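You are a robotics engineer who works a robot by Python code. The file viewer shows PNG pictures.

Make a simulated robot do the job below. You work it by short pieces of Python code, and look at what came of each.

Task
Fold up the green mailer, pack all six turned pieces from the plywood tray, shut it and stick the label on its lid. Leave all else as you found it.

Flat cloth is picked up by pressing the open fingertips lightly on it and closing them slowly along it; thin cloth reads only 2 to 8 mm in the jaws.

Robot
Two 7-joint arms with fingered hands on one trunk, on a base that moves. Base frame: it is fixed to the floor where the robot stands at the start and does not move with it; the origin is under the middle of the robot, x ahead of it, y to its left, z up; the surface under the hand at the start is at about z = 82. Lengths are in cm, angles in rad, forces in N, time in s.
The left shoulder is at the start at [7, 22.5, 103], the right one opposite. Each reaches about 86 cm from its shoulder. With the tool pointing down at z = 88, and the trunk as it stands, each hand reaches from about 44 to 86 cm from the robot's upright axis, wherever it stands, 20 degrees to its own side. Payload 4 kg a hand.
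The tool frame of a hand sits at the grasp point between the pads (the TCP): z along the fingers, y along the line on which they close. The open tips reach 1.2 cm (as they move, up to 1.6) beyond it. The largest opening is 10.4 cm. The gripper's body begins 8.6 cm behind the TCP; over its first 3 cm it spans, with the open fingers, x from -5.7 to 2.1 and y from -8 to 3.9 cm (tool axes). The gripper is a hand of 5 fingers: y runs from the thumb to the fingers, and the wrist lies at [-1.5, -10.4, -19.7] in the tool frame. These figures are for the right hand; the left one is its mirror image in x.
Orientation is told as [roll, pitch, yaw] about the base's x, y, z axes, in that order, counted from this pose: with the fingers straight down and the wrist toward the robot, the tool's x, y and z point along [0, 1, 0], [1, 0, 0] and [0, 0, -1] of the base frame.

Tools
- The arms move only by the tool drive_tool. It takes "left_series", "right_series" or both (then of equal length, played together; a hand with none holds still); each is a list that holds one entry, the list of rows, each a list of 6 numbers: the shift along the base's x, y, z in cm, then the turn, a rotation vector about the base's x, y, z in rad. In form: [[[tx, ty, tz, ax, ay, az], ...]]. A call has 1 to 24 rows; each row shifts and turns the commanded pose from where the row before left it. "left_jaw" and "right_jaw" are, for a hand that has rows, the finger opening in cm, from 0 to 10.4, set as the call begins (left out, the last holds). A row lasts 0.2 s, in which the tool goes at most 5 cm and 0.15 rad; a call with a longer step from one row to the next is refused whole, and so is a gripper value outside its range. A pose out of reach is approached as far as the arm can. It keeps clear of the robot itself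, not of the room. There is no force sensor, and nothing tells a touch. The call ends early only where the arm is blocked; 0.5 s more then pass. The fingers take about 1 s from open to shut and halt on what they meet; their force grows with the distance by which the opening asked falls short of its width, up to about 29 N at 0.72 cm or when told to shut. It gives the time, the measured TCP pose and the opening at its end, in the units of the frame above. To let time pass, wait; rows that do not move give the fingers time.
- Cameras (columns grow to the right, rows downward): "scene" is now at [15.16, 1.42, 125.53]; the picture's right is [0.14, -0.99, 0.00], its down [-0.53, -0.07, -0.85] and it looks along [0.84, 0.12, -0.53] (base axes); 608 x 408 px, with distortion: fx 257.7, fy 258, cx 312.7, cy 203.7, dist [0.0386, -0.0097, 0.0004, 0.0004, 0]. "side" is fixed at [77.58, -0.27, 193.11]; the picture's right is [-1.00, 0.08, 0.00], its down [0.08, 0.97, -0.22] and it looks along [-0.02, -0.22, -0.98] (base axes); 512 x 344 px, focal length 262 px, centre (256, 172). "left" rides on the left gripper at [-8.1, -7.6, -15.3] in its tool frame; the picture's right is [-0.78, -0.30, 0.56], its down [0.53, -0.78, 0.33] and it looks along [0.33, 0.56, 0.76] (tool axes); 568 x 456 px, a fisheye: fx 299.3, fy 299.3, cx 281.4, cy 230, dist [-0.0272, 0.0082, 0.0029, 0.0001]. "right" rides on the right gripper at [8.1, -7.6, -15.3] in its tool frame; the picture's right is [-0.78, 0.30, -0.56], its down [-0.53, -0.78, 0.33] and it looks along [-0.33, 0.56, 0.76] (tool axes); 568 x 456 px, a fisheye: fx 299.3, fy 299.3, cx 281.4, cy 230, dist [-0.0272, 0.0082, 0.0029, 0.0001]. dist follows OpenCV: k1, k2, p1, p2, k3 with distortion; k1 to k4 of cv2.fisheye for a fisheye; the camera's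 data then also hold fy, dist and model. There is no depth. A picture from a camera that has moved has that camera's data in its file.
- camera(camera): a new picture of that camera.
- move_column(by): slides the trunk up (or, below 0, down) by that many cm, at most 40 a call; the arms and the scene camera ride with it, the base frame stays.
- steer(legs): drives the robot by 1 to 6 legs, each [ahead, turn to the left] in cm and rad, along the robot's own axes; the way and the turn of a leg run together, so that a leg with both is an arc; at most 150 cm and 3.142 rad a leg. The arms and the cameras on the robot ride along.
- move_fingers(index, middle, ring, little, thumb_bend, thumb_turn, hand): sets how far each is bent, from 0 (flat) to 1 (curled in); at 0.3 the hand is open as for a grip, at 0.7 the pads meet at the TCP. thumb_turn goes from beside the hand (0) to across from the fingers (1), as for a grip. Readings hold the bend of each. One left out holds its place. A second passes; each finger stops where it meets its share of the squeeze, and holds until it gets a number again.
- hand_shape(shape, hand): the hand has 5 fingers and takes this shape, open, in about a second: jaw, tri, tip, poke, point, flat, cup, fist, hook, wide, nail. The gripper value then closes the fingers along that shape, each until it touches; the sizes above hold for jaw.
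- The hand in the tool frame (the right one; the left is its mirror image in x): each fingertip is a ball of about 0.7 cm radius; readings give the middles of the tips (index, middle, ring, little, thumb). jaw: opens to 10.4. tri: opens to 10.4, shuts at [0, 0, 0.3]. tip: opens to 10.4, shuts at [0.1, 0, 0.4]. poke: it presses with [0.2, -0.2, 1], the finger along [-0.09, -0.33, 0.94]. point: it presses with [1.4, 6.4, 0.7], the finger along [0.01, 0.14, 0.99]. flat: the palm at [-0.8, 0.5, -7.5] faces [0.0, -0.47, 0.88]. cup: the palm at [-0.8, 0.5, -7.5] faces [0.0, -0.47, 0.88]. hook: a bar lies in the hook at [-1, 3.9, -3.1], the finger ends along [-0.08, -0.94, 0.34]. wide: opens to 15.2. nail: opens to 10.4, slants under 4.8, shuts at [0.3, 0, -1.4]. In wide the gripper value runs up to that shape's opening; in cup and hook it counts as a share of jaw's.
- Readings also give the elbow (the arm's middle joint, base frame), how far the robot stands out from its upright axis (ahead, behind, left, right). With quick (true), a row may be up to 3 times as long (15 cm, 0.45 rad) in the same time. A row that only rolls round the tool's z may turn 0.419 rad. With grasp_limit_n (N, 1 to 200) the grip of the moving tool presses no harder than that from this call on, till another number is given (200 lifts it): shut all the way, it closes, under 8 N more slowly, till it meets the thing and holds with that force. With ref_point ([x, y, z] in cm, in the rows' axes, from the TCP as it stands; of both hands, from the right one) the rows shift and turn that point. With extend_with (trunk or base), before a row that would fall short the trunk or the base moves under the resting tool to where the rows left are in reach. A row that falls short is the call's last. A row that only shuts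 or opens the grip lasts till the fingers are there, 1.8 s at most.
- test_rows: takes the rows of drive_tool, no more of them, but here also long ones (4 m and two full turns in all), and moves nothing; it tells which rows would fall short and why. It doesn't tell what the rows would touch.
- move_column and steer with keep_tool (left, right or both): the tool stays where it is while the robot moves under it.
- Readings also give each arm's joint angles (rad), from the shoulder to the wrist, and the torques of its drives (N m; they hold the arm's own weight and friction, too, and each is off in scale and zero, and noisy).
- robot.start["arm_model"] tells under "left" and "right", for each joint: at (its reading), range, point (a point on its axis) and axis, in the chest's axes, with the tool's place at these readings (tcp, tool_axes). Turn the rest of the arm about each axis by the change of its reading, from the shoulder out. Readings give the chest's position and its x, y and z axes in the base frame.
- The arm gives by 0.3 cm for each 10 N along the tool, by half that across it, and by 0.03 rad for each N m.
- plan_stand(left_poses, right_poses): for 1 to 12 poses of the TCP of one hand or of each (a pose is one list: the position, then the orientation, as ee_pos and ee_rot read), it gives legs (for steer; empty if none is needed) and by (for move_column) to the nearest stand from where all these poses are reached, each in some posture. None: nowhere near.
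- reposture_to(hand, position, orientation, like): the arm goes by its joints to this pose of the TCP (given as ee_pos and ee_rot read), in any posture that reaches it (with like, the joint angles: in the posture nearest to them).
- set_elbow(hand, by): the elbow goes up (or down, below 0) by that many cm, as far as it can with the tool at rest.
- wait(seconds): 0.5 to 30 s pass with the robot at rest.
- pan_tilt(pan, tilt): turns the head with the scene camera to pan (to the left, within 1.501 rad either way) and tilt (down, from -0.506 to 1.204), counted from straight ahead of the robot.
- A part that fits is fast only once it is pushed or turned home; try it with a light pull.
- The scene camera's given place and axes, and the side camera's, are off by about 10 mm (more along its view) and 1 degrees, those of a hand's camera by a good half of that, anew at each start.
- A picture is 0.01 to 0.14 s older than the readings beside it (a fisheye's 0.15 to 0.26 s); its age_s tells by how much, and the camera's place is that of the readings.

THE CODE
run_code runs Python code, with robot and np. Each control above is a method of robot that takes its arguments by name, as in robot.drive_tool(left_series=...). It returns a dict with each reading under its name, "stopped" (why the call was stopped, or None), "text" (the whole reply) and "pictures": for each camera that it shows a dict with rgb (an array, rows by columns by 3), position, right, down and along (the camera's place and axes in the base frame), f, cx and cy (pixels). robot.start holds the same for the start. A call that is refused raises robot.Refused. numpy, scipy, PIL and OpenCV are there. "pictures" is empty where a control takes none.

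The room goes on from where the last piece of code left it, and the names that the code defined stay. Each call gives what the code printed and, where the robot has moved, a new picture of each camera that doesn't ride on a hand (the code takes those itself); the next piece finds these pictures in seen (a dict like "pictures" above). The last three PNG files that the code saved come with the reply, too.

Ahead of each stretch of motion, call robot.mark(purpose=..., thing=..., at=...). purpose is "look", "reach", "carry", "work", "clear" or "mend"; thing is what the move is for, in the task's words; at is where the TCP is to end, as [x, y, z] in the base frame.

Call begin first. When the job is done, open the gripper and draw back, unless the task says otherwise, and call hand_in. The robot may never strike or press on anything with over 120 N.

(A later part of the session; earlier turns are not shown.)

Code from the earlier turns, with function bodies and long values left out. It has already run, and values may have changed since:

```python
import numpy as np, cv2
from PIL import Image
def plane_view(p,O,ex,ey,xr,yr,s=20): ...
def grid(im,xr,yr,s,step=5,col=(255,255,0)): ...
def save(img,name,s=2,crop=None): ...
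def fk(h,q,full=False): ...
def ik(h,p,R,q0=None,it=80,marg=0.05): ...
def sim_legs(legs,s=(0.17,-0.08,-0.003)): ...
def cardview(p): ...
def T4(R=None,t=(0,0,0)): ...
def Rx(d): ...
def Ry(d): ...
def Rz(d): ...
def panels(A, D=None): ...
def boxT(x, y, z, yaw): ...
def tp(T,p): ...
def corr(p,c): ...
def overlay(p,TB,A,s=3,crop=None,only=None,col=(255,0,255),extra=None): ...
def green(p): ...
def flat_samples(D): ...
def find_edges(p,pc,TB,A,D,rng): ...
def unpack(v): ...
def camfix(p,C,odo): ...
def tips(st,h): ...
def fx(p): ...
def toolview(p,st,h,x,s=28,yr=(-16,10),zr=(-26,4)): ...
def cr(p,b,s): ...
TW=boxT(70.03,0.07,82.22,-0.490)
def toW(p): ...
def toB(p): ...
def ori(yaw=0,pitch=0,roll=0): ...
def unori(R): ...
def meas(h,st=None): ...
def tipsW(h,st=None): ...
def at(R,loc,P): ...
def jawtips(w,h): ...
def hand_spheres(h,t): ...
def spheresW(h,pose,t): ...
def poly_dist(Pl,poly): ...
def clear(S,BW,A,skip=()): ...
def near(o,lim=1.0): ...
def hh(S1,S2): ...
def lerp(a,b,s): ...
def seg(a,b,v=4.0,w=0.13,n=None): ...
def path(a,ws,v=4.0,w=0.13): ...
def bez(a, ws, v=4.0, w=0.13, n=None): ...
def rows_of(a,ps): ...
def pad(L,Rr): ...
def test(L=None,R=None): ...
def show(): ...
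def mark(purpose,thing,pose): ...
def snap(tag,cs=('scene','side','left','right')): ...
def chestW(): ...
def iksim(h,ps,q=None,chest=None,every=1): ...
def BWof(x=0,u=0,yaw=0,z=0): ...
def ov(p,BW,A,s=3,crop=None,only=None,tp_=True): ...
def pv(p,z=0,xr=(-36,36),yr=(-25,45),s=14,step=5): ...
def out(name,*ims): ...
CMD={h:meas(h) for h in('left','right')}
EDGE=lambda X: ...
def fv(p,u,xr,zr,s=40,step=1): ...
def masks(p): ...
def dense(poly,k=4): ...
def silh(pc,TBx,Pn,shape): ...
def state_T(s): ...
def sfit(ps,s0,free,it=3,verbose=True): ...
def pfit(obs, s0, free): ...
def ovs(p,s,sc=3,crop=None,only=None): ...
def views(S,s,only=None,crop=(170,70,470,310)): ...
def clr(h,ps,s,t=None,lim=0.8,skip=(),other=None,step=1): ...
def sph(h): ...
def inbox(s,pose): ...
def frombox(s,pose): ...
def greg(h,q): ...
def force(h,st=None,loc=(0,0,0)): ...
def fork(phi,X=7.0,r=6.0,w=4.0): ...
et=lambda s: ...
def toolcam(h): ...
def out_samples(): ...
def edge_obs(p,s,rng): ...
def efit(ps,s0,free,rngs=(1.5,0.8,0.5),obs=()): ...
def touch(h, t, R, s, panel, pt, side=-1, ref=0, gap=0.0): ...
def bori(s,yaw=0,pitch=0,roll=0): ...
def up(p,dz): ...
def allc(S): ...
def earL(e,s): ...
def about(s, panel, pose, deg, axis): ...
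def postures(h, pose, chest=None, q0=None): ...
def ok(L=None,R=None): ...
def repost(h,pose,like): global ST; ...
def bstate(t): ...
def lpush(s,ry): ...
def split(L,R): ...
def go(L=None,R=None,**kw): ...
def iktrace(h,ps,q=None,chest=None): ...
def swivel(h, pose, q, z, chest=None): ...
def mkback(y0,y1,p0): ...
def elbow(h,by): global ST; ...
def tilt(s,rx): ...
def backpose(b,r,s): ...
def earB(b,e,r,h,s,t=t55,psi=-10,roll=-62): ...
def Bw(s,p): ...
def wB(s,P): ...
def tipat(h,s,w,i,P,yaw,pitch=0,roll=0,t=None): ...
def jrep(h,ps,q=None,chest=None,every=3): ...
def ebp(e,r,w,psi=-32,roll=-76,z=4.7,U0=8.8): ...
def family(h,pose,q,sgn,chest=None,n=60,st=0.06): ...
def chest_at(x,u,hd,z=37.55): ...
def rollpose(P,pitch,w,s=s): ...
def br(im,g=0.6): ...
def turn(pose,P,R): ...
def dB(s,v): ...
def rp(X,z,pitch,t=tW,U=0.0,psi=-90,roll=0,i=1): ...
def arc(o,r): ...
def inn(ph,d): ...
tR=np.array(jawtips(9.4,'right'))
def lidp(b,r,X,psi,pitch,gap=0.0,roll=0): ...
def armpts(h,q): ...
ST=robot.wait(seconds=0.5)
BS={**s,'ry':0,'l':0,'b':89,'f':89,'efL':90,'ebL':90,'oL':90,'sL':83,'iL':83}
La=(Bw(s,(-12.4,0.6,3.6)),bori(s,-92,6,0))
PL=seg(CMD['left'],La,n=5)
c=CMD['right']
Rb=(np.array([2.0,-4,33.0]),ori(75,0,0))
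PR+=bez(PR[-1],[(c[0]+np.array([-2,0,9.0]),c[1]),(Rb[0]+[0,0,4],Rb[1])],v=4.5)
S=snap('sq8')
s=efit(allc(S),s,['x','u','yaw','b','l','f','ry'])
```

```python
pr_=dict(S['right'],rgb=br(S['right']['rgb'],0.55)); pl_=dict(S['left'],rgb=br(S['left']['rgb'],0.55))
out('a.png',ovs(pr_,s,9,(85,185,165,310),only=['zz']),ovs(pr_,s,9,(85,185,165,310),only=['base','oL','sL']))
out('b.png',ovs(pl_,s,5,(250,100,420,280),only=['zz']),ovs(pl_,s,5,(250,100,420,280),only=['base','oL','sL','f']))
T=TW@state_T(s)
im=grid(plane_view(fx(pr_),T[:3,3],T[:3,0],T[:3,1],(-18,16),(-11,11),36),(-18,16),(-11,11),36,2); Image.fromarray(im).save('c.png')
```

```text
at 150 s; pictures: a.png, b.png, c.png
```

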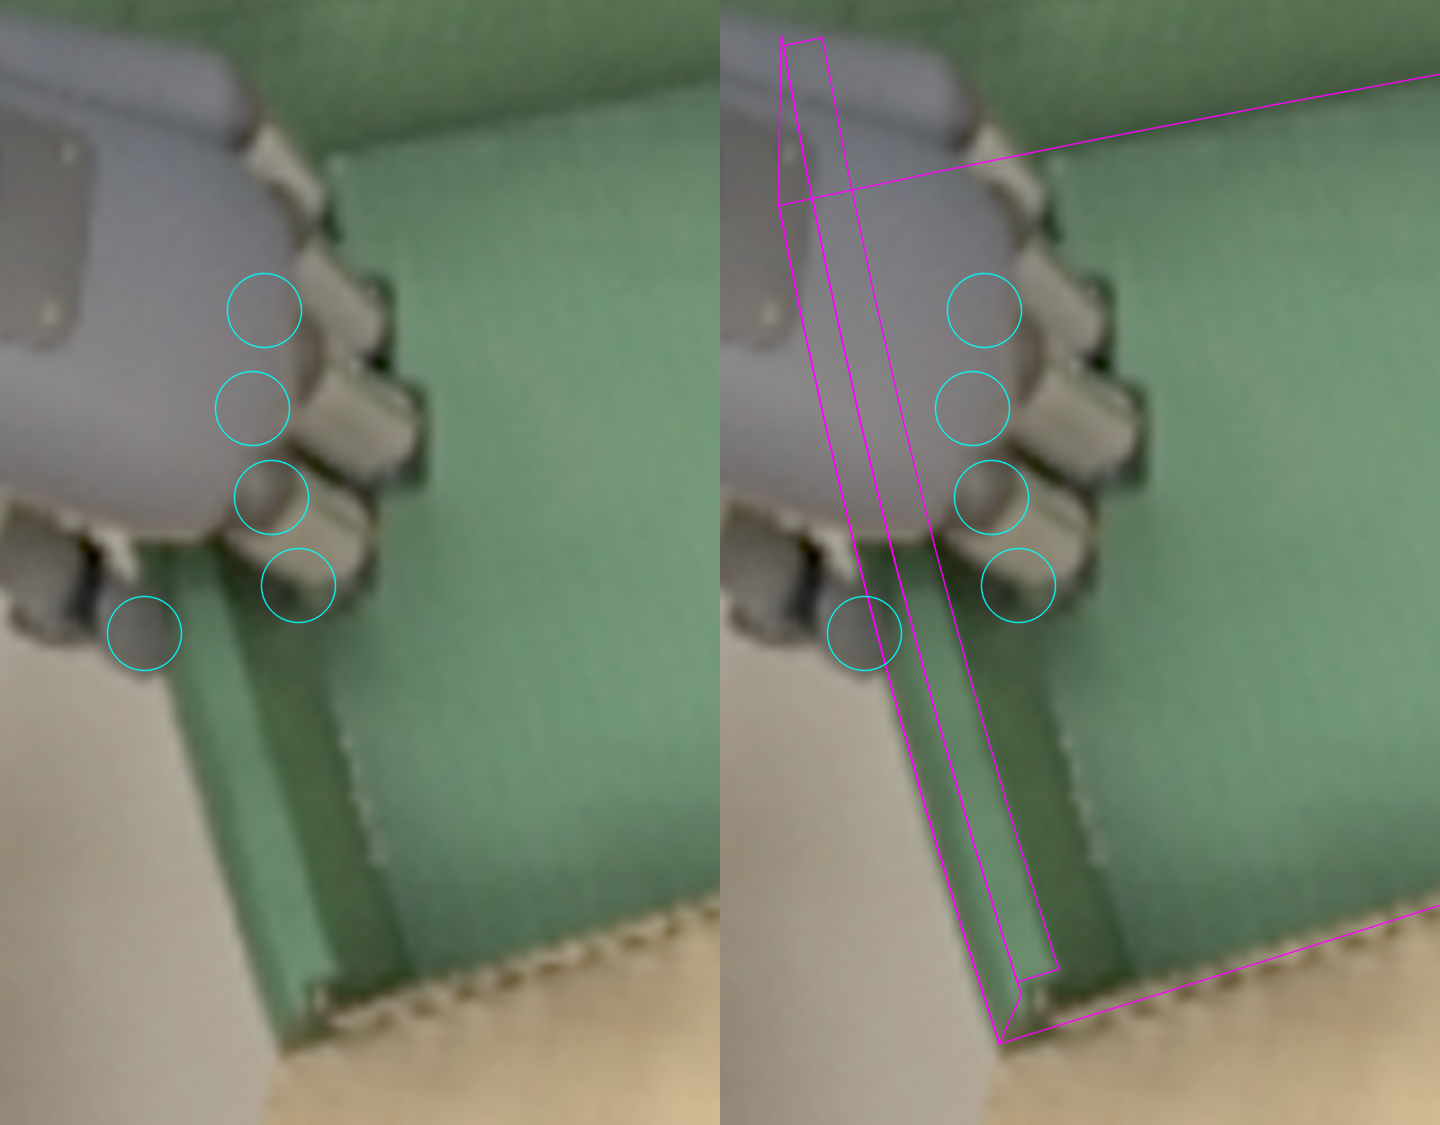

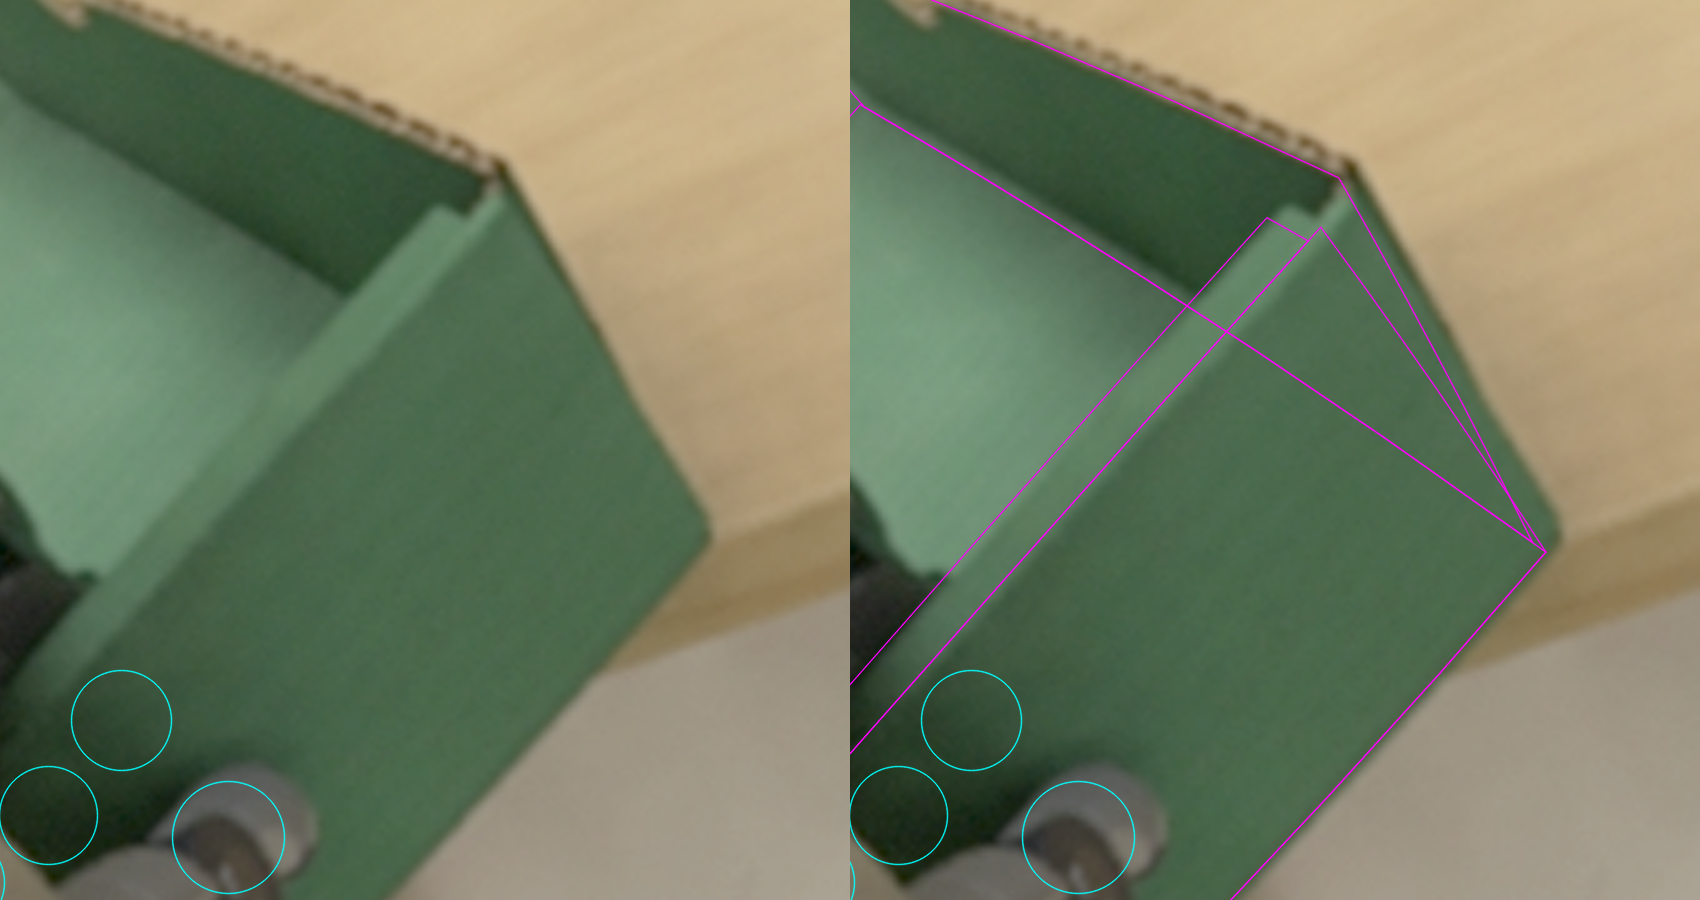

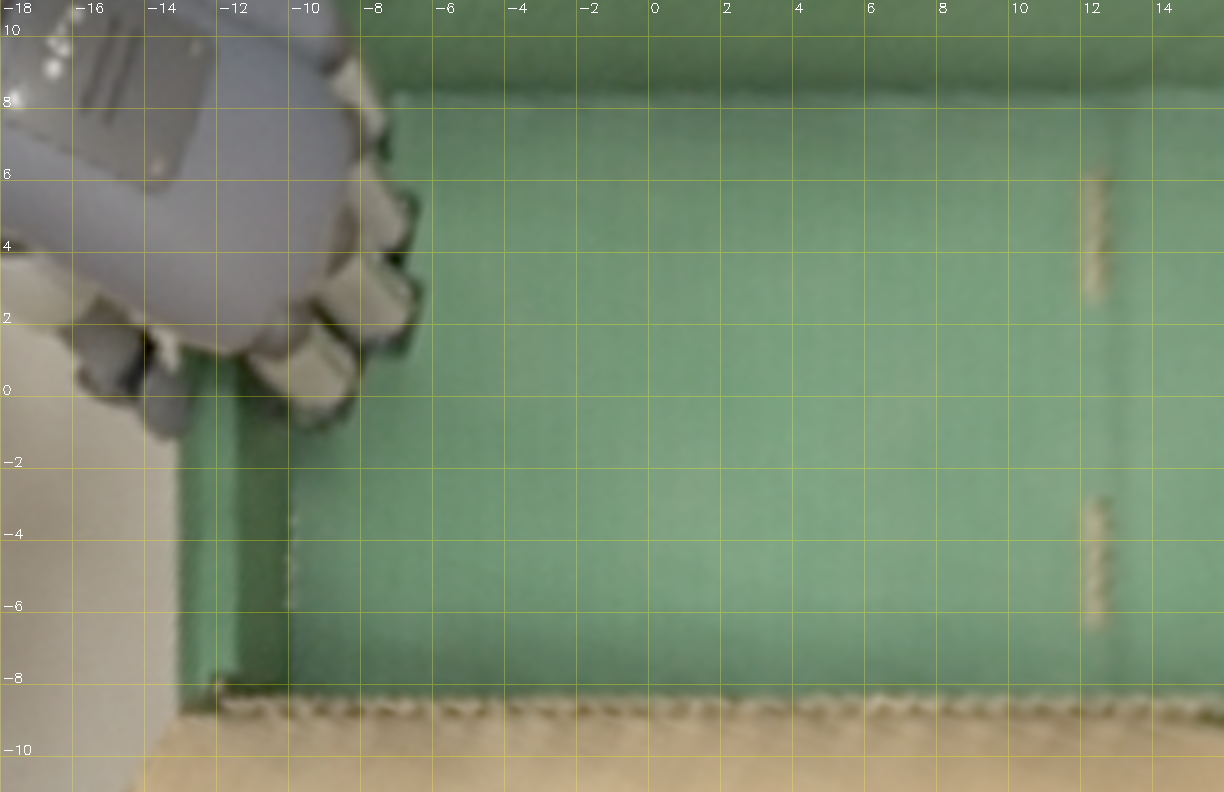

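```python
BS={**s,'ry':0,'l':0,'b':90,'f':86,'sL':83,'iL':83}; s=dict(BS)
hb=inbox(s,(meas('left')[0]+[0,0,0.03],CMD['left'][1]))
def carry(s0,s1,n,hb,ctrl=None):
    out=[];ss=[]
    for t in np.linspace(0,1,n+1)[1:]:
        q=dict(s0)
        for k in('x','u','yaw'): q[k]=s0[k]*(1-t)+s1[k]*t
        if ctrl is not None: q['x']+=4*t*(1-t)*ctrl[0]; q['u']+=4*t*(1-t)*ctrl[1]
        out.append(frombox(q,hb)); ss.append(q)
    return out,ss
s1={**s,'x':-17.5,'u':4.0,'yaw':50}
Pc,SS=carry(s,s1,13,hb)
jrep('left',Pc)
TR=np.array([(19.6,22.6),(49.3,19.6),(52,46.5),(22.3,49.5)])
def traygap(q):
    P=np.vstack([tp(state_T(q)@T,dense(poly)) for n,(T,poly) in panels(q).items()]); P=P[P[:,2]<6]
    return round(float(poly_dist(np.c_[P[:,:2],np.full(len(P),-0.15)],[tuple(x) for x in TR]).min()),1)
print([traygap(q) for q in SS]); clr('right',[CMD['right']]*len(SS),SS,t=tR,lim=2)
# later: lower pinch, then the front wall
La=(Bw(s1,(-12.5,-0.6,1.6)),bori(s1,-90,0,0)); Lf=(Bw(s1,(-2,-8.75,4)),bori(s1,0,0,0))
s2={**s1,'x':-10,'u':1,'yaw':-42}
q=jrep('left',path(Pc[-1],[La,up(La,9),up(Lf,7),Lf])+carry(s1,s2,12,inbox(s1,Lf))[0],iktrace('left',Pc)[0][-1],every=4)
```

```text
0 [ 0.52  0.05 -1.07  1.9  -0.19 -1.77  1.05] e 0.0 elb [-25. -47.   9.] marg 0.24
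   3 [ 0.49 -0.13 -1.11  1.77 -0.39 -1.97  1.25] e 0.0 elb [-19. -46.   9.] marg 0.04
   6 [ 0.3  -0.39 -1.    1.58 -0.78 -2.    1.3 ] e 0.4 elb [-10. -50.   9.] marg 0.01
   7 [ 0.29 -0.39 -1.01  1.56 -0.79 -2.    1.4 ] e 2.2 elb [-10. -50.   9.] marg 0.01
   8 [ 0.27 -0.39 -1.02  1.53 -0.79 -2.    1.5 ] e 4.1 elb [ -9. -50.   9.] marg 0.01
   9 [ 0.26 -0.39 -1.03  1.51 -0.78 -2.    1.6 ] e 5.9 elb [ -9. -51.   9.] marg 0.01
   10 [ 0.26 -0.39 -1.04  1.49 -0.75 -2.    1.71] e 7.8 elb [ -9. -51.   9.] marg 0.01
   11 [ 0.28 -0.39 -1.05  1.45 -0.69 -2.    1.83] e 9.7 elb [ -9. -50.   9.] marg 0.01
   12 [ 1.3  -0.39 -1.77  1.28  1.17 -2.    2.87] e 6.1 elb [-15. -32.  29.] marg 0.01
[33.8, 32.0, 30.0, 28.1, 26.2, 24.5, 22.9, 21.4, 19.6, 17.4, 15.3, 13.6, 12.2]
   0 [ 1.3  -0.39 -1.79  1.28  1.1  -2.    2.74] e 4.2 elb [-15. -32.  29.] marg 0.01
   1 [ 1.29 -0.39 -1.79  1.27  1.01 -2.    2.61] e 2.2 elb [-15. -32.  29.] marg 0.01
   4 [ 1.35 -0.23 -1.84  1.46  0.86 -1.85  2.3 ] e 0.0 elb [-21. -31.  30.] marg 0.15
   8 [ 1.47  0.1  -1.95  1.7   0.72 -1.42  1.92] e 0.0 elb [-32. -33.  33.] marg 0.5
   12 [ 1.56  0.37 -2.05  1.69  0.73 -0.83  1.38] e 0.0 elb [-40. -37.  36.] marg 0.52
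   16 [ 1.63  0.44 -2.2   1.36  1.85 -0.34 -0.11] e 0.0 elb [-41. -38.  38.] marg 0.36
   20 [ 1.68  0.53 -1.99  1.34  2.02 -0.63 -0.43] e 0.0 elb [-44. -41.  40.] marg 0.58
   24 [ 1.98  0.25 -2.47  1.51  1.52 -0.33  0.87] e 0.0 elb [-36. -37.  49.] marg 0.1
   28 [ 2.01  0.03 -2.46  1.5   1.32 -0.65  1.64] e 0.0 elb [-30. -35.  50.] marg 0.11
   32 [ 1.95 -0.18 -2.4   1.29  1.56 -1.01  1.92] e 0.0 elb [-23. -32.  48.] marg 0.16
   36 [ 1.77 -0.31 -2.46  1.1   1.6  -1.13  2.12] e 0.0 elb [-19. -31.  42.] marg 0.09
   40 [ 1.7  -0.39 -2.42  0.94  1.82 -1.45  2.44] e 0.0 elb [-16. -31.  40.] marg 0.01
   44 [ 1.51 -0.39 -2.12  0.74  1.74 -1.8   2.84] e 0.0 elb [-16. -31.  35.] marg 0.01
   46 [ 1.33 -0.39 -1.72  0.59  1.43 -2.    2.99] e 1.3 elb [-15. -32.  30.] marg 0.01
   47 [ 1.32 -0.39 -1.67  0.51  1.44 -2.    2.99] e 3.9 elb [-15. -32.  30.] marg 0.01
at 150 s; pictures: none, as the robot has not moved
```

```python
def w2b(s,p): T=state_T(s); return (wB(s,p[0]),T[:3,:3].T@p[1])
def b2w(s,p): T=state_T(s); return (Bw(s,p[0]),T[:3,:3]@p[1])
def carry(s0,s1,n,hb,ctrl=None):
    out=[];ss=[]
    for t in np.linspace(0,1,n+1)[1:]:
        q=dict(s0)
        for k in('x','u','yaw'): q[k]=s0[k]*(1-t)+s1[k]*t
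        if ctrl is not None: q['x']+=4*t*(1-t)*ctrl[0]; q['u']+=4*t*(1-t)*ctrl[1]
        out.append(b2w(q,hb)); ss.append(q)
    return out,ss
hb=w2b(s,(CMD['left'][0]+[0,0,0.42],CMD['left'][1])); print(hb[0],unori(hb[1]))
Pc,SS=carry(s,s1,13,hb); print(Pc[-1][0],unori(Pc[-1][1]))
q1=jrep('left',Pc)
q=jrep('left',path(Pc[-1],[La,up(La,9),up(Lf,7),Lf])+carry(s1,s2,12,w2b(s1,Lf))[0],q1,every=4)
```

```text
[-13.391   0.158   4.02 ] [-108.1    6.     0. ]
[-26.229  -6.157   4.02 ] [-58.1   6.    0. ]
   0 [ 0.54  0.18 -1.02  1.96 -0.02 -1.61  0.9 ] e 0.0 elb [-30. -48.  10.] marg 0.4
   3 [ 0.59  0.38 -0.94  1.98  0.3  -1.35  0.63] e 0.0 elb [-36. -50.  12.] marg 0.54
   6 [ 0.69  0.53 -0.91  1.84  0.72 -1.1   0.23] e 0.0 elb [-41. -50.  16.] marg 0.67
   9 [ 0.83  0.56 -0.92  1.55  1.2  -1.01 -0.36] e 0.0 elb [-42. -48.  19.] marg 0.96
   12 [ 0.99  0.43 -0.9   1.08  1.53 -1.18 -0.99] e 0.0 elb [-40. -42.  22.] marg 0.83
   0 [ 0.98  0.44 -0.93  1.14  1.45 -1.11 -0.83] e 0.0 elb [-40. -43.  21.] marg 0.84
   4 [ 1.04  0.47 -0.98  1.31  1.27 -1.13 -0.4 ] e 0.0 elb [-41. -43.  23.] marg 0.87
   8 [ 1.08  0.45 -1.03  1.48  0.96 -1.18  0.21] e 0.0 elb [-41. -42.  24.] marg 0.83
   12 [ 1.08  0.29 -1.08  1.52  0.58 -1.41  0.84] e 0.0 elb [-37. -39.  23.] marg 0.6
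   16 [ 1.1   0.06 -1.11  1.36  0.36 -1.7   1.29] e 0.0 elb [-29. -35.  23.] marg 0.31
   20 [ 1.03 -0.09 -1.17  1.12  0.24 -1.68  1.53] e 0.0 elb [-25. -35.  21.] marg 0.31
   24 [ 0.99  0.2  -1.2   1.48  0.39 -1.45  1.14] e 0.0 elb [-33. -39.  20.] marg 0.56
   28 [ 1.02  0.37 -1.21  1.51  0.73 -1.1   0.56] e 0.0 elb [-38. -41.  22.] marg 0.77
   32 [ 1.11  0.35 -1.21  1.22  1.29 -0.97 -0.32] e 0.0 elb [-38. -39.  24.] marg 0.75
at 150 s; pictures: none, as the robot has not moved
```

```python
mark('carry','green mailer',Pc[-1])
go(Pc,None)
S=snap('onb'); s=sfit(allc(S),s1,['x','u','yaw']); s=efit(allc(S),s,['x','u','yaw','b','f','ry']); views(S,s)
print(force('left'),wB(s,tipsW('left')).round(1),ST['left_bend'],ST['clock'],unori(w2b(s,meas('left'))[1]))
pr_=dict(S['right'],rgb=br(S['right']['rgb'],0.55)); T=TW@state_T(s)
Image.fromarray(grid(plane_view(fx(pr_),T[:3,3],T[:3,0],T[:3,1],(-18,16),(-11,11),36),(-18,16),(-11,11),36,2)).save('c.png')
```

```text
left p [-26.22  -6.05   4.25] ypr [-58.1   6.8   0.6] err [0.01 0.11 0.23] [ 0.9 -0.3  0. ] w 1.82 q [0.97, 0.426, -0.866, 1.089, 1.517, -1.182, -1.002] elb [-40. -43.  21.]
right p [ 1.85 -4.09 36.96] ypr [75.2  0.1 -0.1] err [-0.15 -0.09 -0.04] [0.1 0.1 0.2] w 9.47 q [1.562, 0.717, -0.937, 1.524, 1.646, -1.56, -0.162] elb [ 34. -18.  39.]
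sfit 58470 -> 11376 {'x': -24.87, 'u': 6.0, 'yaw': 88.1}
efit n [129, 106, 77, 117] rms 1.58 {'x': (-24.39, 0.0), 'u': (6.14, 0.0), 'yaw': (86.91, 0.1), 'b': (79.06, 0.4), 'f': (85.12, 0.4), 'ry': (-0.74, 0.1)}
[-0.1  0.7  3.2] [[-10.6  -1.3   4.5]
 [-10.3   0.5   4.3]
 [ -9.2   1.5   4.7]
 [ -7.5   2.    5.9]
 [-13.5  -1.    5.2]] [0.54, 0.64, 0.65, 0.6, 0.82, 0.92] 152.9 [-144.996    6.334    0.016]
at 153 s; pictures: scene, side, a.png, b.png, c.png
```

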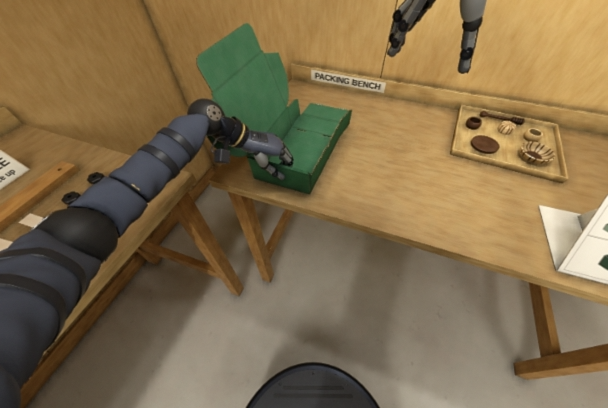

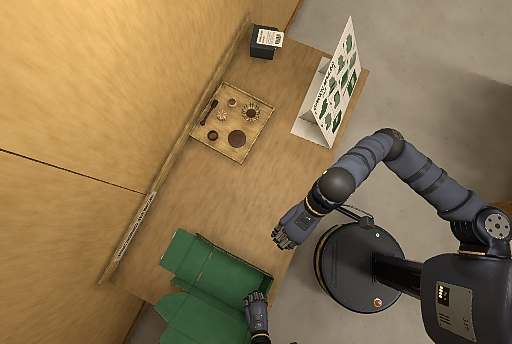

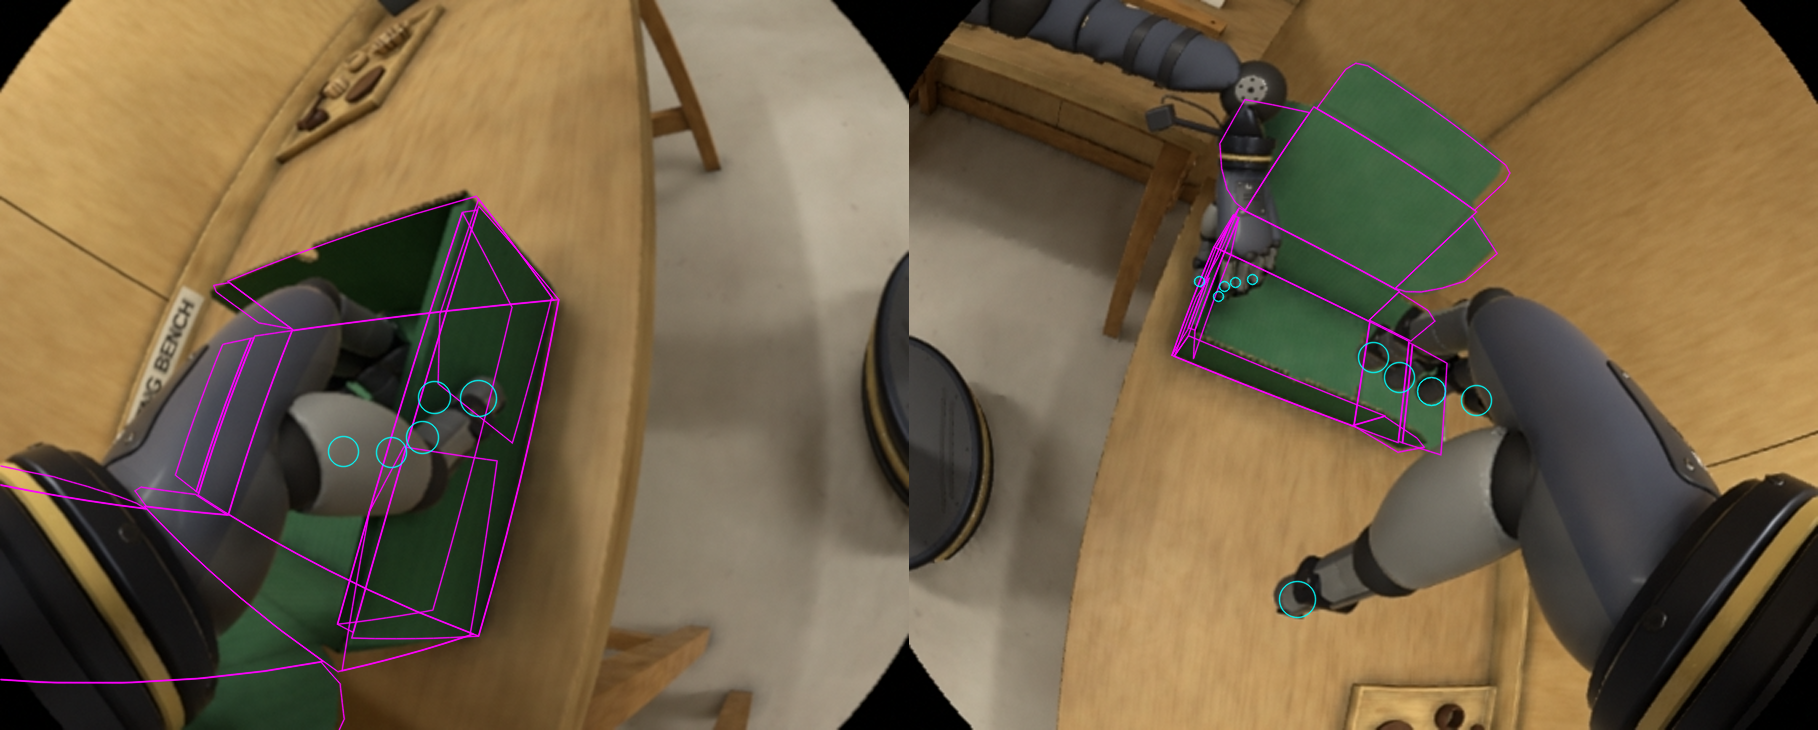

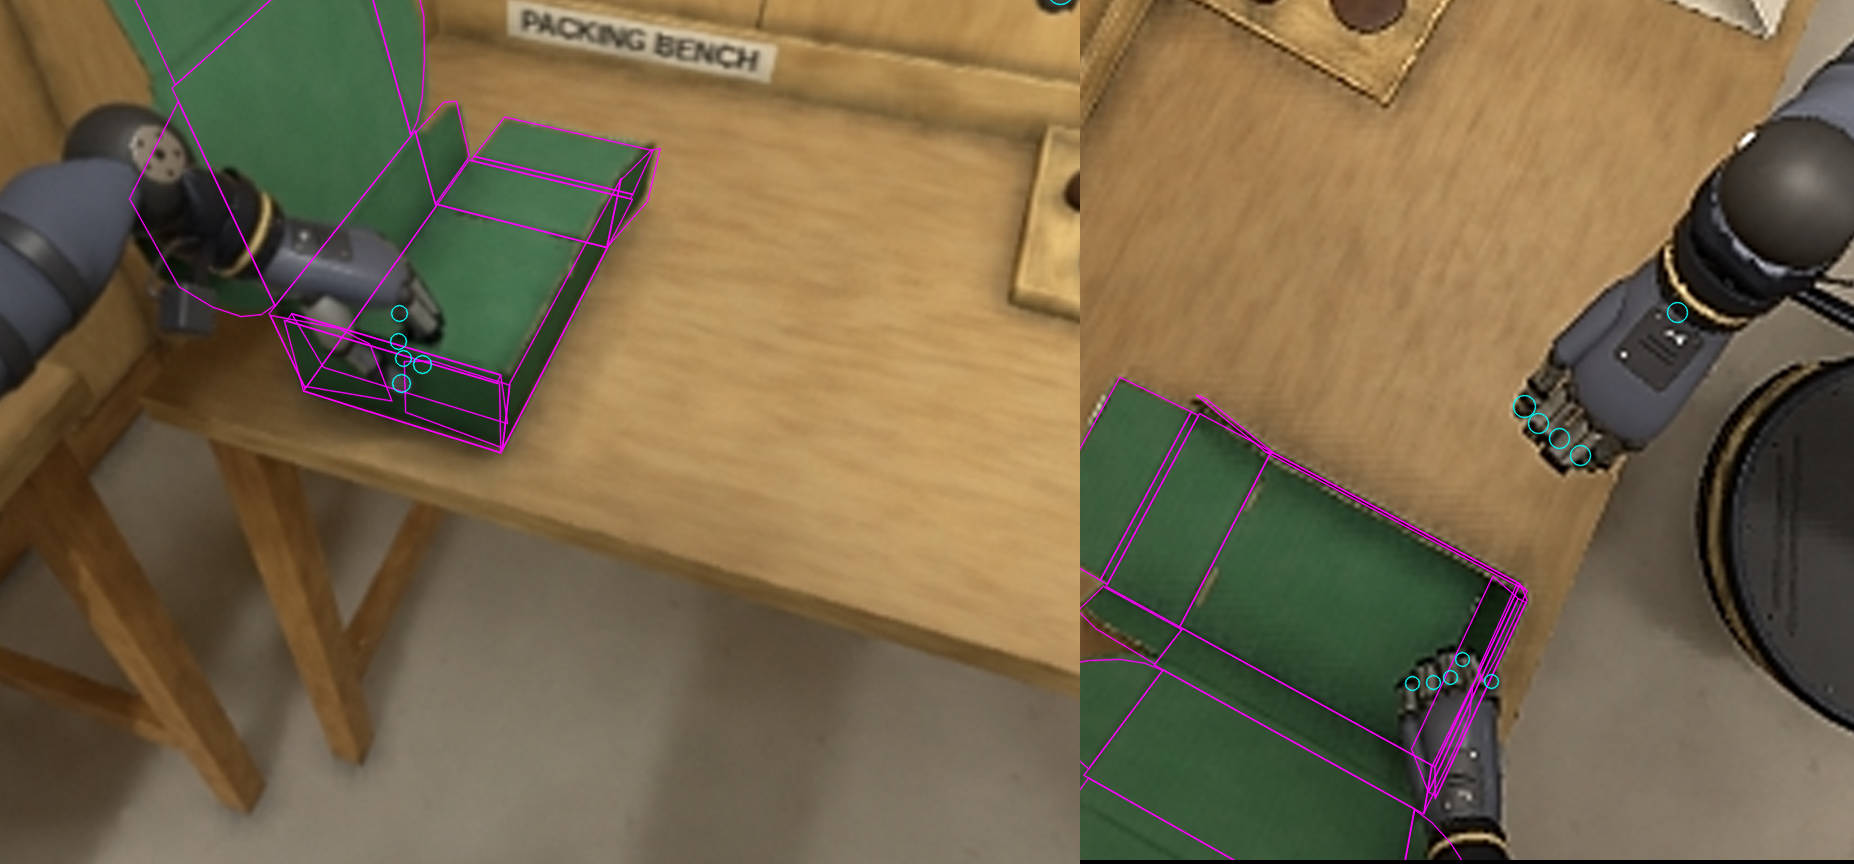

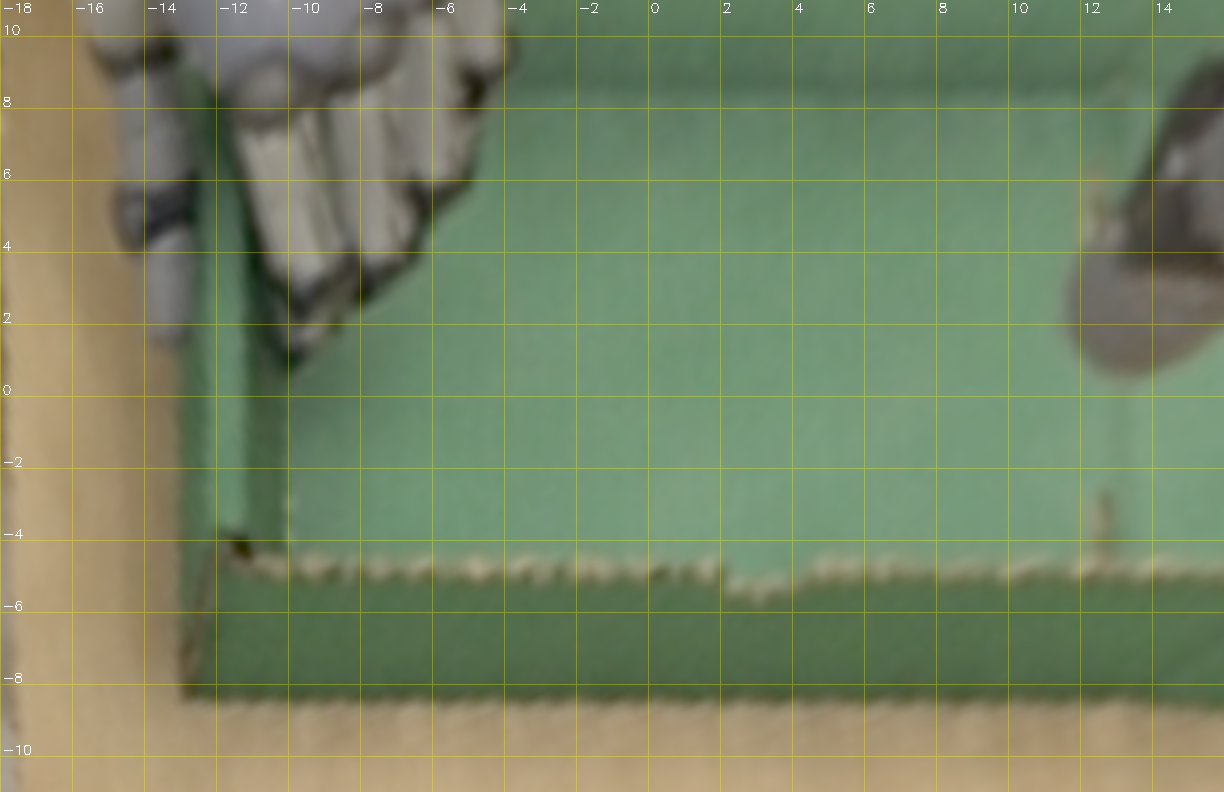

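```python
s=sfit(allc(S),{**s,'b':86,'l':-8,'ry':0},['b','l','dL']); s=efit(allc(S),s,['x','u','yaw','b','l','f']); BS=dict(s)
G=lambda q,X=-1.5,z=4.3,p=8,psi=0:(Bw(q,(X,-8.75-z*np.cos(np.radians(q['f']))-0.0,z)),bori(q,psi,p,0))
G0=G(s,psi=-4); Pr=bez(CMD['right'],[up(G0,18),G0],v=4.2)
t5=jawtips(5.5,'right'); clr('right',Pr,s,t=t5,lim=1.0,other=sph('left'))
q=jrep('right',Pr); print(ok(None,Pr))
piv=(tipsW('left')[0]+tipsW('left')[4])/2; print(piv,wB(s,piv))
```

```text
sfit 5454 -> 2873 {'b': 84.6, 'l': -15.28, 'dL': -7.29}
efit n [162, 103, 79, 125] rms 1.3 {'x': (-24.44, 0.0), 'u': (6.07, 0.0), 'yaw': (87.12, 0.1), 'b': (85.57, 0.3), 'l': (-15.4, 0.5), 'f': (84.1, 0.4)}
   0 [ 1.52  0.67 -0.96  1.48  1.61 -1.49 -0.2 ] e 0.0 elb [ 32. -18.  37.] marg 0.52
   3 [ 1.39  0.5  -1.01  1.3   1.53 -1.29 -0.37] e 0.0 elb [ 27. -17.  33.] marg 0.72
   6 [ 1.26  0.35 -1.04  1.05  1.51 -1.11 -0.59] e 0.0 elb [ 22. -17.  29.] marg 0.75
   9 [ 1.13  0.21 -1.04  0.77  1.54 -0.96 -0.87] e 0.0 elb [ 18. -19.  25.] marg 0.61
True
[-23.92   -6.015   4.702] [-12.047  -1.128   4.702]
at 153 s; pictures: scene, side
```

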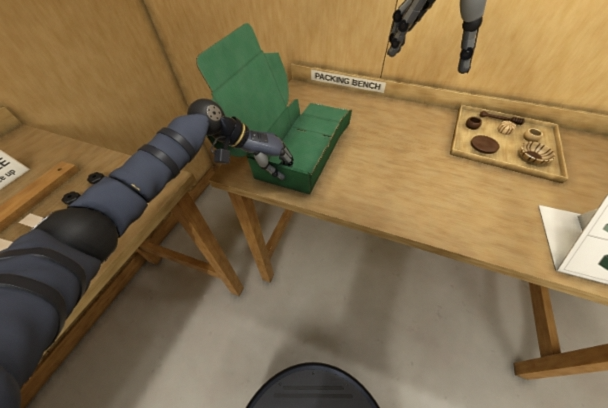

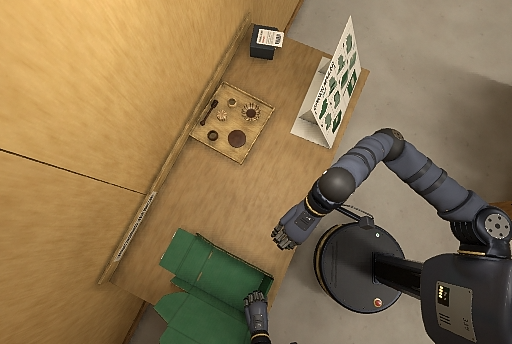

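```python
mark('mend','green mailer',G0)
go(None,Pr,rj=5.0,quiet=True)
go(None,[G0],rj=0.0,grasp_limit_n=200)
print(force('right'),wB(s,tipsW('right')).round(1),ST['right_bend'])
S=snap('rg'); s=efit(allc(S),s,['x','u','yaw','b','l','f']); views(S,s,crop=(170,10,470,250))
```

```text
left p [-26.24  -6.21   4.22] ypr [-57.9   6.8   0.6] err [-0.01 -0.05  0.2 ] [ 0.9 -0.3  0.2] w 1.68 q [0.969, 0.429, -0.866, 1.098, 1.511, -1.18, -0.993] elb [-40. -43.  21.]
right p [-15.44   3.97   4.24] ypr [83.3  8.1 -0.2] err [-0.1  -0.14 -0.06] [0.2 0.1 0.2] w 0.0 q [1.117, 0.208, -1.007, 0.782, 1.51, -0.969, -0.867] elb [ 18. -19.  24.]
[-1.3 -0.8 -0.3] [[-2.2 -8.6  4. ]
 [-0.6 -8.5  3.9]
 [ 1.3 -8.5  4.4]
 [ 2.7 -8.2  5.6]
 [-1.7 -9.7  4. ]] [0.71, 0.7, 0.7, 0.68, 0.7, 1.0]
efit n [135, 97, 72, 60] rms 1.29 {'x': (-24.13, 0.0), 'u': (5.97, 0.0), 'yaw': (86.01, 0.1), 'b': (84.9, 0.4), 'l': (-14.66, 0.6), 'f': (86.66, 0.5)}
at 158 s; pictures: scene, side, a.png, b.png
```

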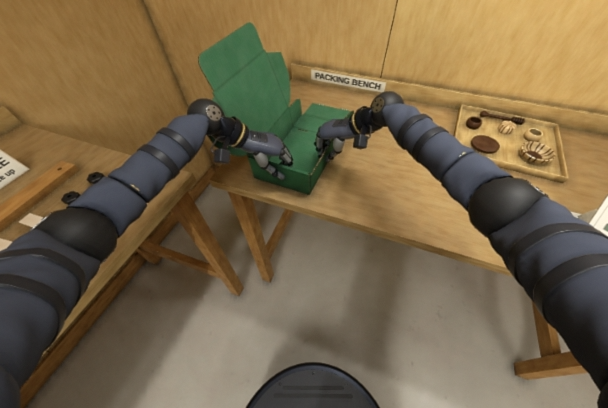

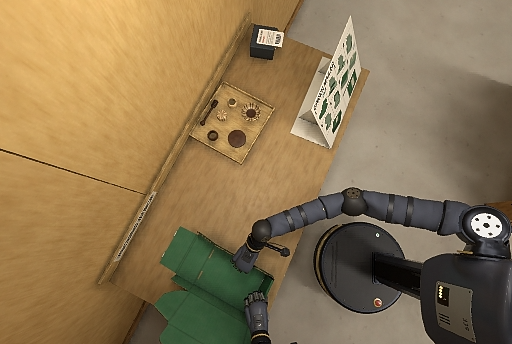

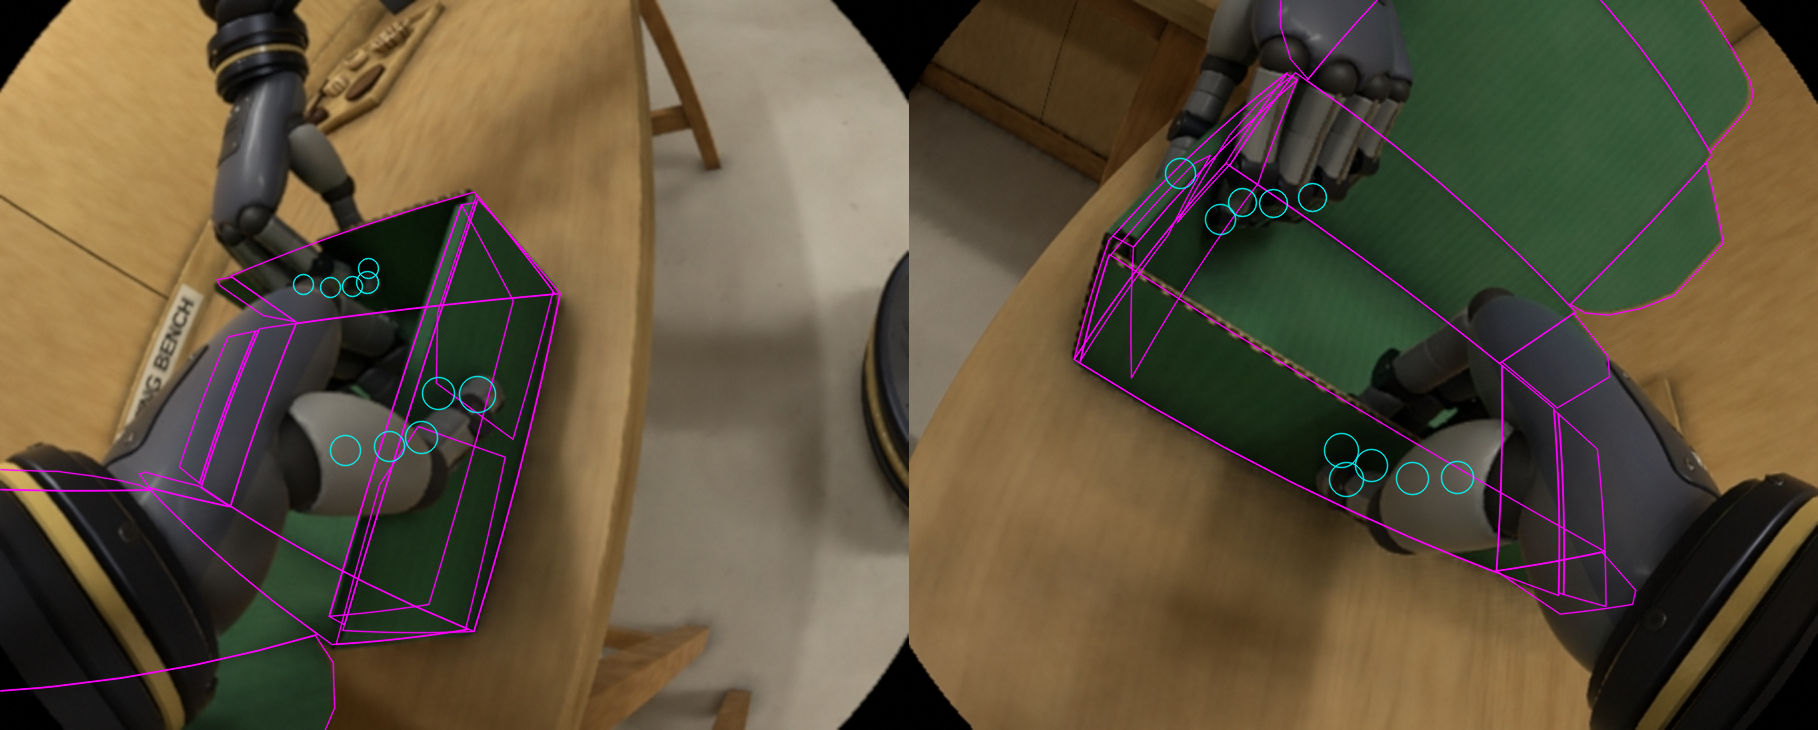

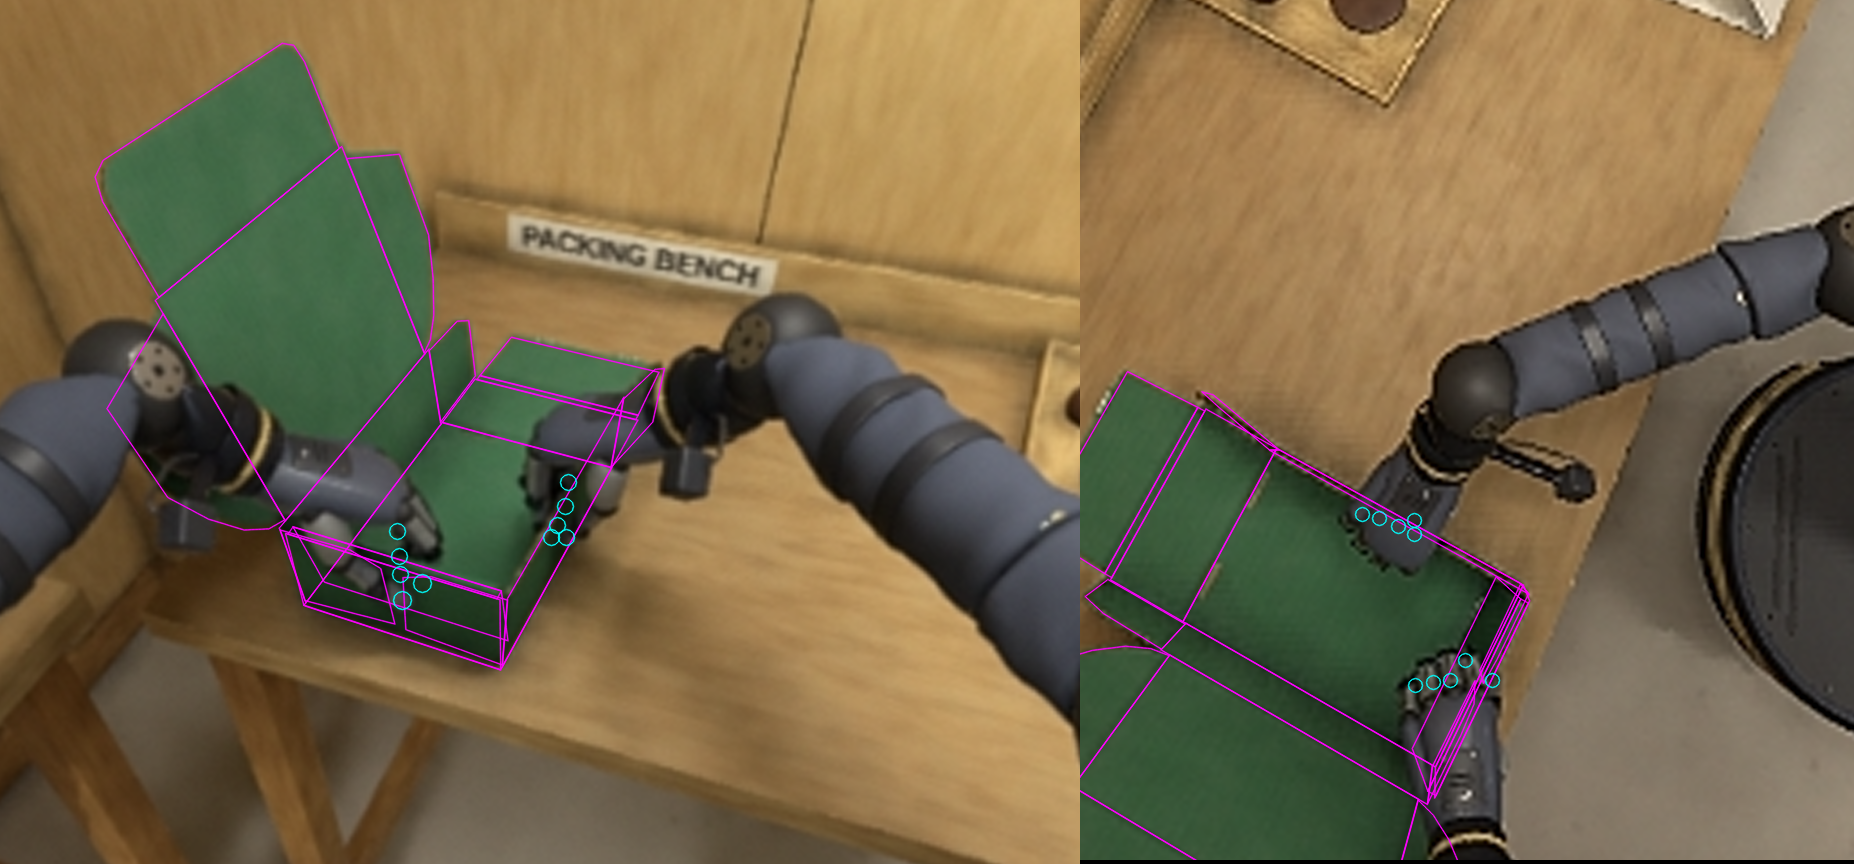

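```python
BS=dict(s); piv=(tipsW('left')[0]+tipsW('left')[4])/2; pb=wB(s,piv); hr=w2b(s,(meas('right')[0],CMD['right'][1])); cl=(meas('left')[0],CMD['left'][1])
def st_(yaw,sh):
    c=piv+np.r_[sh,0]-Rz(yaw)@pb; return {**s,'x':c[0],'u':c[1],'yaw':yaw}
ys=np.linspace(s['yaw'],36,11)[1:]; sh=[np.array([2.0,2.2])*(i+1)/10 for i in range(10)]
SS=[st_(y,v) for y,v in zip(ys,sh)]; PR=[b2w(q,hr) for q in SS]; s1={**SS[-1],'l':0,'dL':0,'b':87}
PL=[(cl[0]+np.r_[v,0],cl[1]) for v in sh[:6]]
La=(Bw(s1,(-11.9,-0.8,2.0)),bori(s1,-90,4,0))
PL2=[]
for i in range(4):
    a=w2b(SS[5],PL[-1]); b=w2b(s1,La); t=(i+1)/4; p=a[0]*(1-t)+b[0]*t; p[2]=a[0][2]+(b[0][2]-a[0][2])*max(0,(i-0.5)/2.5)
    PL2.append((Bw(SS[6+i],p),lerp(PL[-1],La,t)[1]))
print({k:round(s1[k],1) for k in('x','u','yaw')},traygap(s1),Bw(s1,(-13,-8.6,0)),La[0],hh(spheresW('left',La,jawtips(3.8,'left')),spheresW('right',PR[-1],ST['right_fingertips'])))
jrep('left',PL+PL2,every=9); jrep('right',PR,every=9)
mark('mend','green mailer',PR[-1])
go(PL,PR[:6],quiet=True); print(force('left'),force('right'),ST['left_bend'])
go(PL2,PR[6:],lj=3.9)
S=snap('sq9'); s=sfit(allc(S),s1,['x','u','yaw','l']); s=efit(allc(S),s,['x','u','yaw','b','l','f']); views(S,s,crop=(170,30,470,270))
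print(force('left'),force('right'),wB(s,tipsW('left')).round(1),ST['left_bend'],unori(w2b(s,meas('left'))[1]))
def foot(S,s,c='right',name='c.png'):
    pr_=dict(S[c],rgb=br(S[c]['rgb'],0.55)); T=TW@state_T(s)
    Image.fromarray(grid(plane_view(fx(pr_),T[:3,3],T[:3,0],T[:3,1],(-18,16),(-11,11),36),(-18,16),(-11,11),36,2)).save(name)
foot(S,s,'side')
```

```text
{'x': np.float64(-12.7), 'u': np.float64(4.0), 'yaw': np.float64(36.0)} 7.9 [-18.183 -10.579   0.   ] [-21.878  -3.622   2.   ] (6.9, 20, 20)
   0 [ 0.98  0.41 -0.87  1.08  1.51 -1.19 -0.99] e 0.0 elb [-40. -42.  22.] marg 0.81
   9 [ 0.99  0.3  -0.93  1.01  1.41 -1.1  -0.87] e 0.0 elb [-37. -40.  21.] marg 0.71
   0 [ 1.08  0.29 -1.04  0.95  1.43 -0.91 -0.67] e 0.0 elb [ 21. -19.  23.] marg 0.69
   9 [ 0.85  0.51 -1.09  1.73  0.41 -1.16  0.83] e 0.0 elb [ 29. -23.  19.] marg 0.79
[ 0.9 -1.8  1.2] [-0.7  1.3 -1.2] [0.52, 0.57, 0.63, 0.61, 0.8, 0.95]
left p [-21.94  -3.75   2.16] ypr [-54.1   4.2   0.3] err [-0.06 -0.12  0.16] [ 0.3  0.  -0.1] w 3.97 q [0.984, 0.311, -0.922, 1.023, 1.4, -1.103, -0.873] elb [-37. -40.  21.]
right p [-8.82 -3.82  4.17] ypr [33.3  8.1 -0.2] err [-0.15  0.11 -0.07] [ 0.2 -0.1  0.2] w 0.0 q [0.85, 0.503, -1.086, 1.717, 0.408, -1.157, 0.826] elb [ 29. -23.  19.]
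sfit 5990 -> 3340 {'x': -12.54, 'u': 4.37, 'yaw': 34.68, 'l': -4.41}
efit n [121, 111, 98, 61] rms 1.42 {'x': (-12.4, 0.0), 'u': (4.25, 0.0), 'yaw': (34.21, 0.1), 'b': (84.05, 0.4), 'l': (-0.53, 0.5), 'f': (86.66, 0.4)}
[ 1.6  1.4 -0.4] [-0.2 -1.6  0.2] [[ -9.6  -1.8   1.9]
 [ -9.6  -0.1   1.9]
 [ -9.6   1.7   2.4]
 [ -9.7   3.    3.6]
 [-15.2  -1.3   1.7]] [0.54, 0.55, 0.55, 0.55, 0.54, 1.0] [-88.279   4.183   0.286]
at 162 s; pictures: scene, side, a.png, b.png, c.png
```

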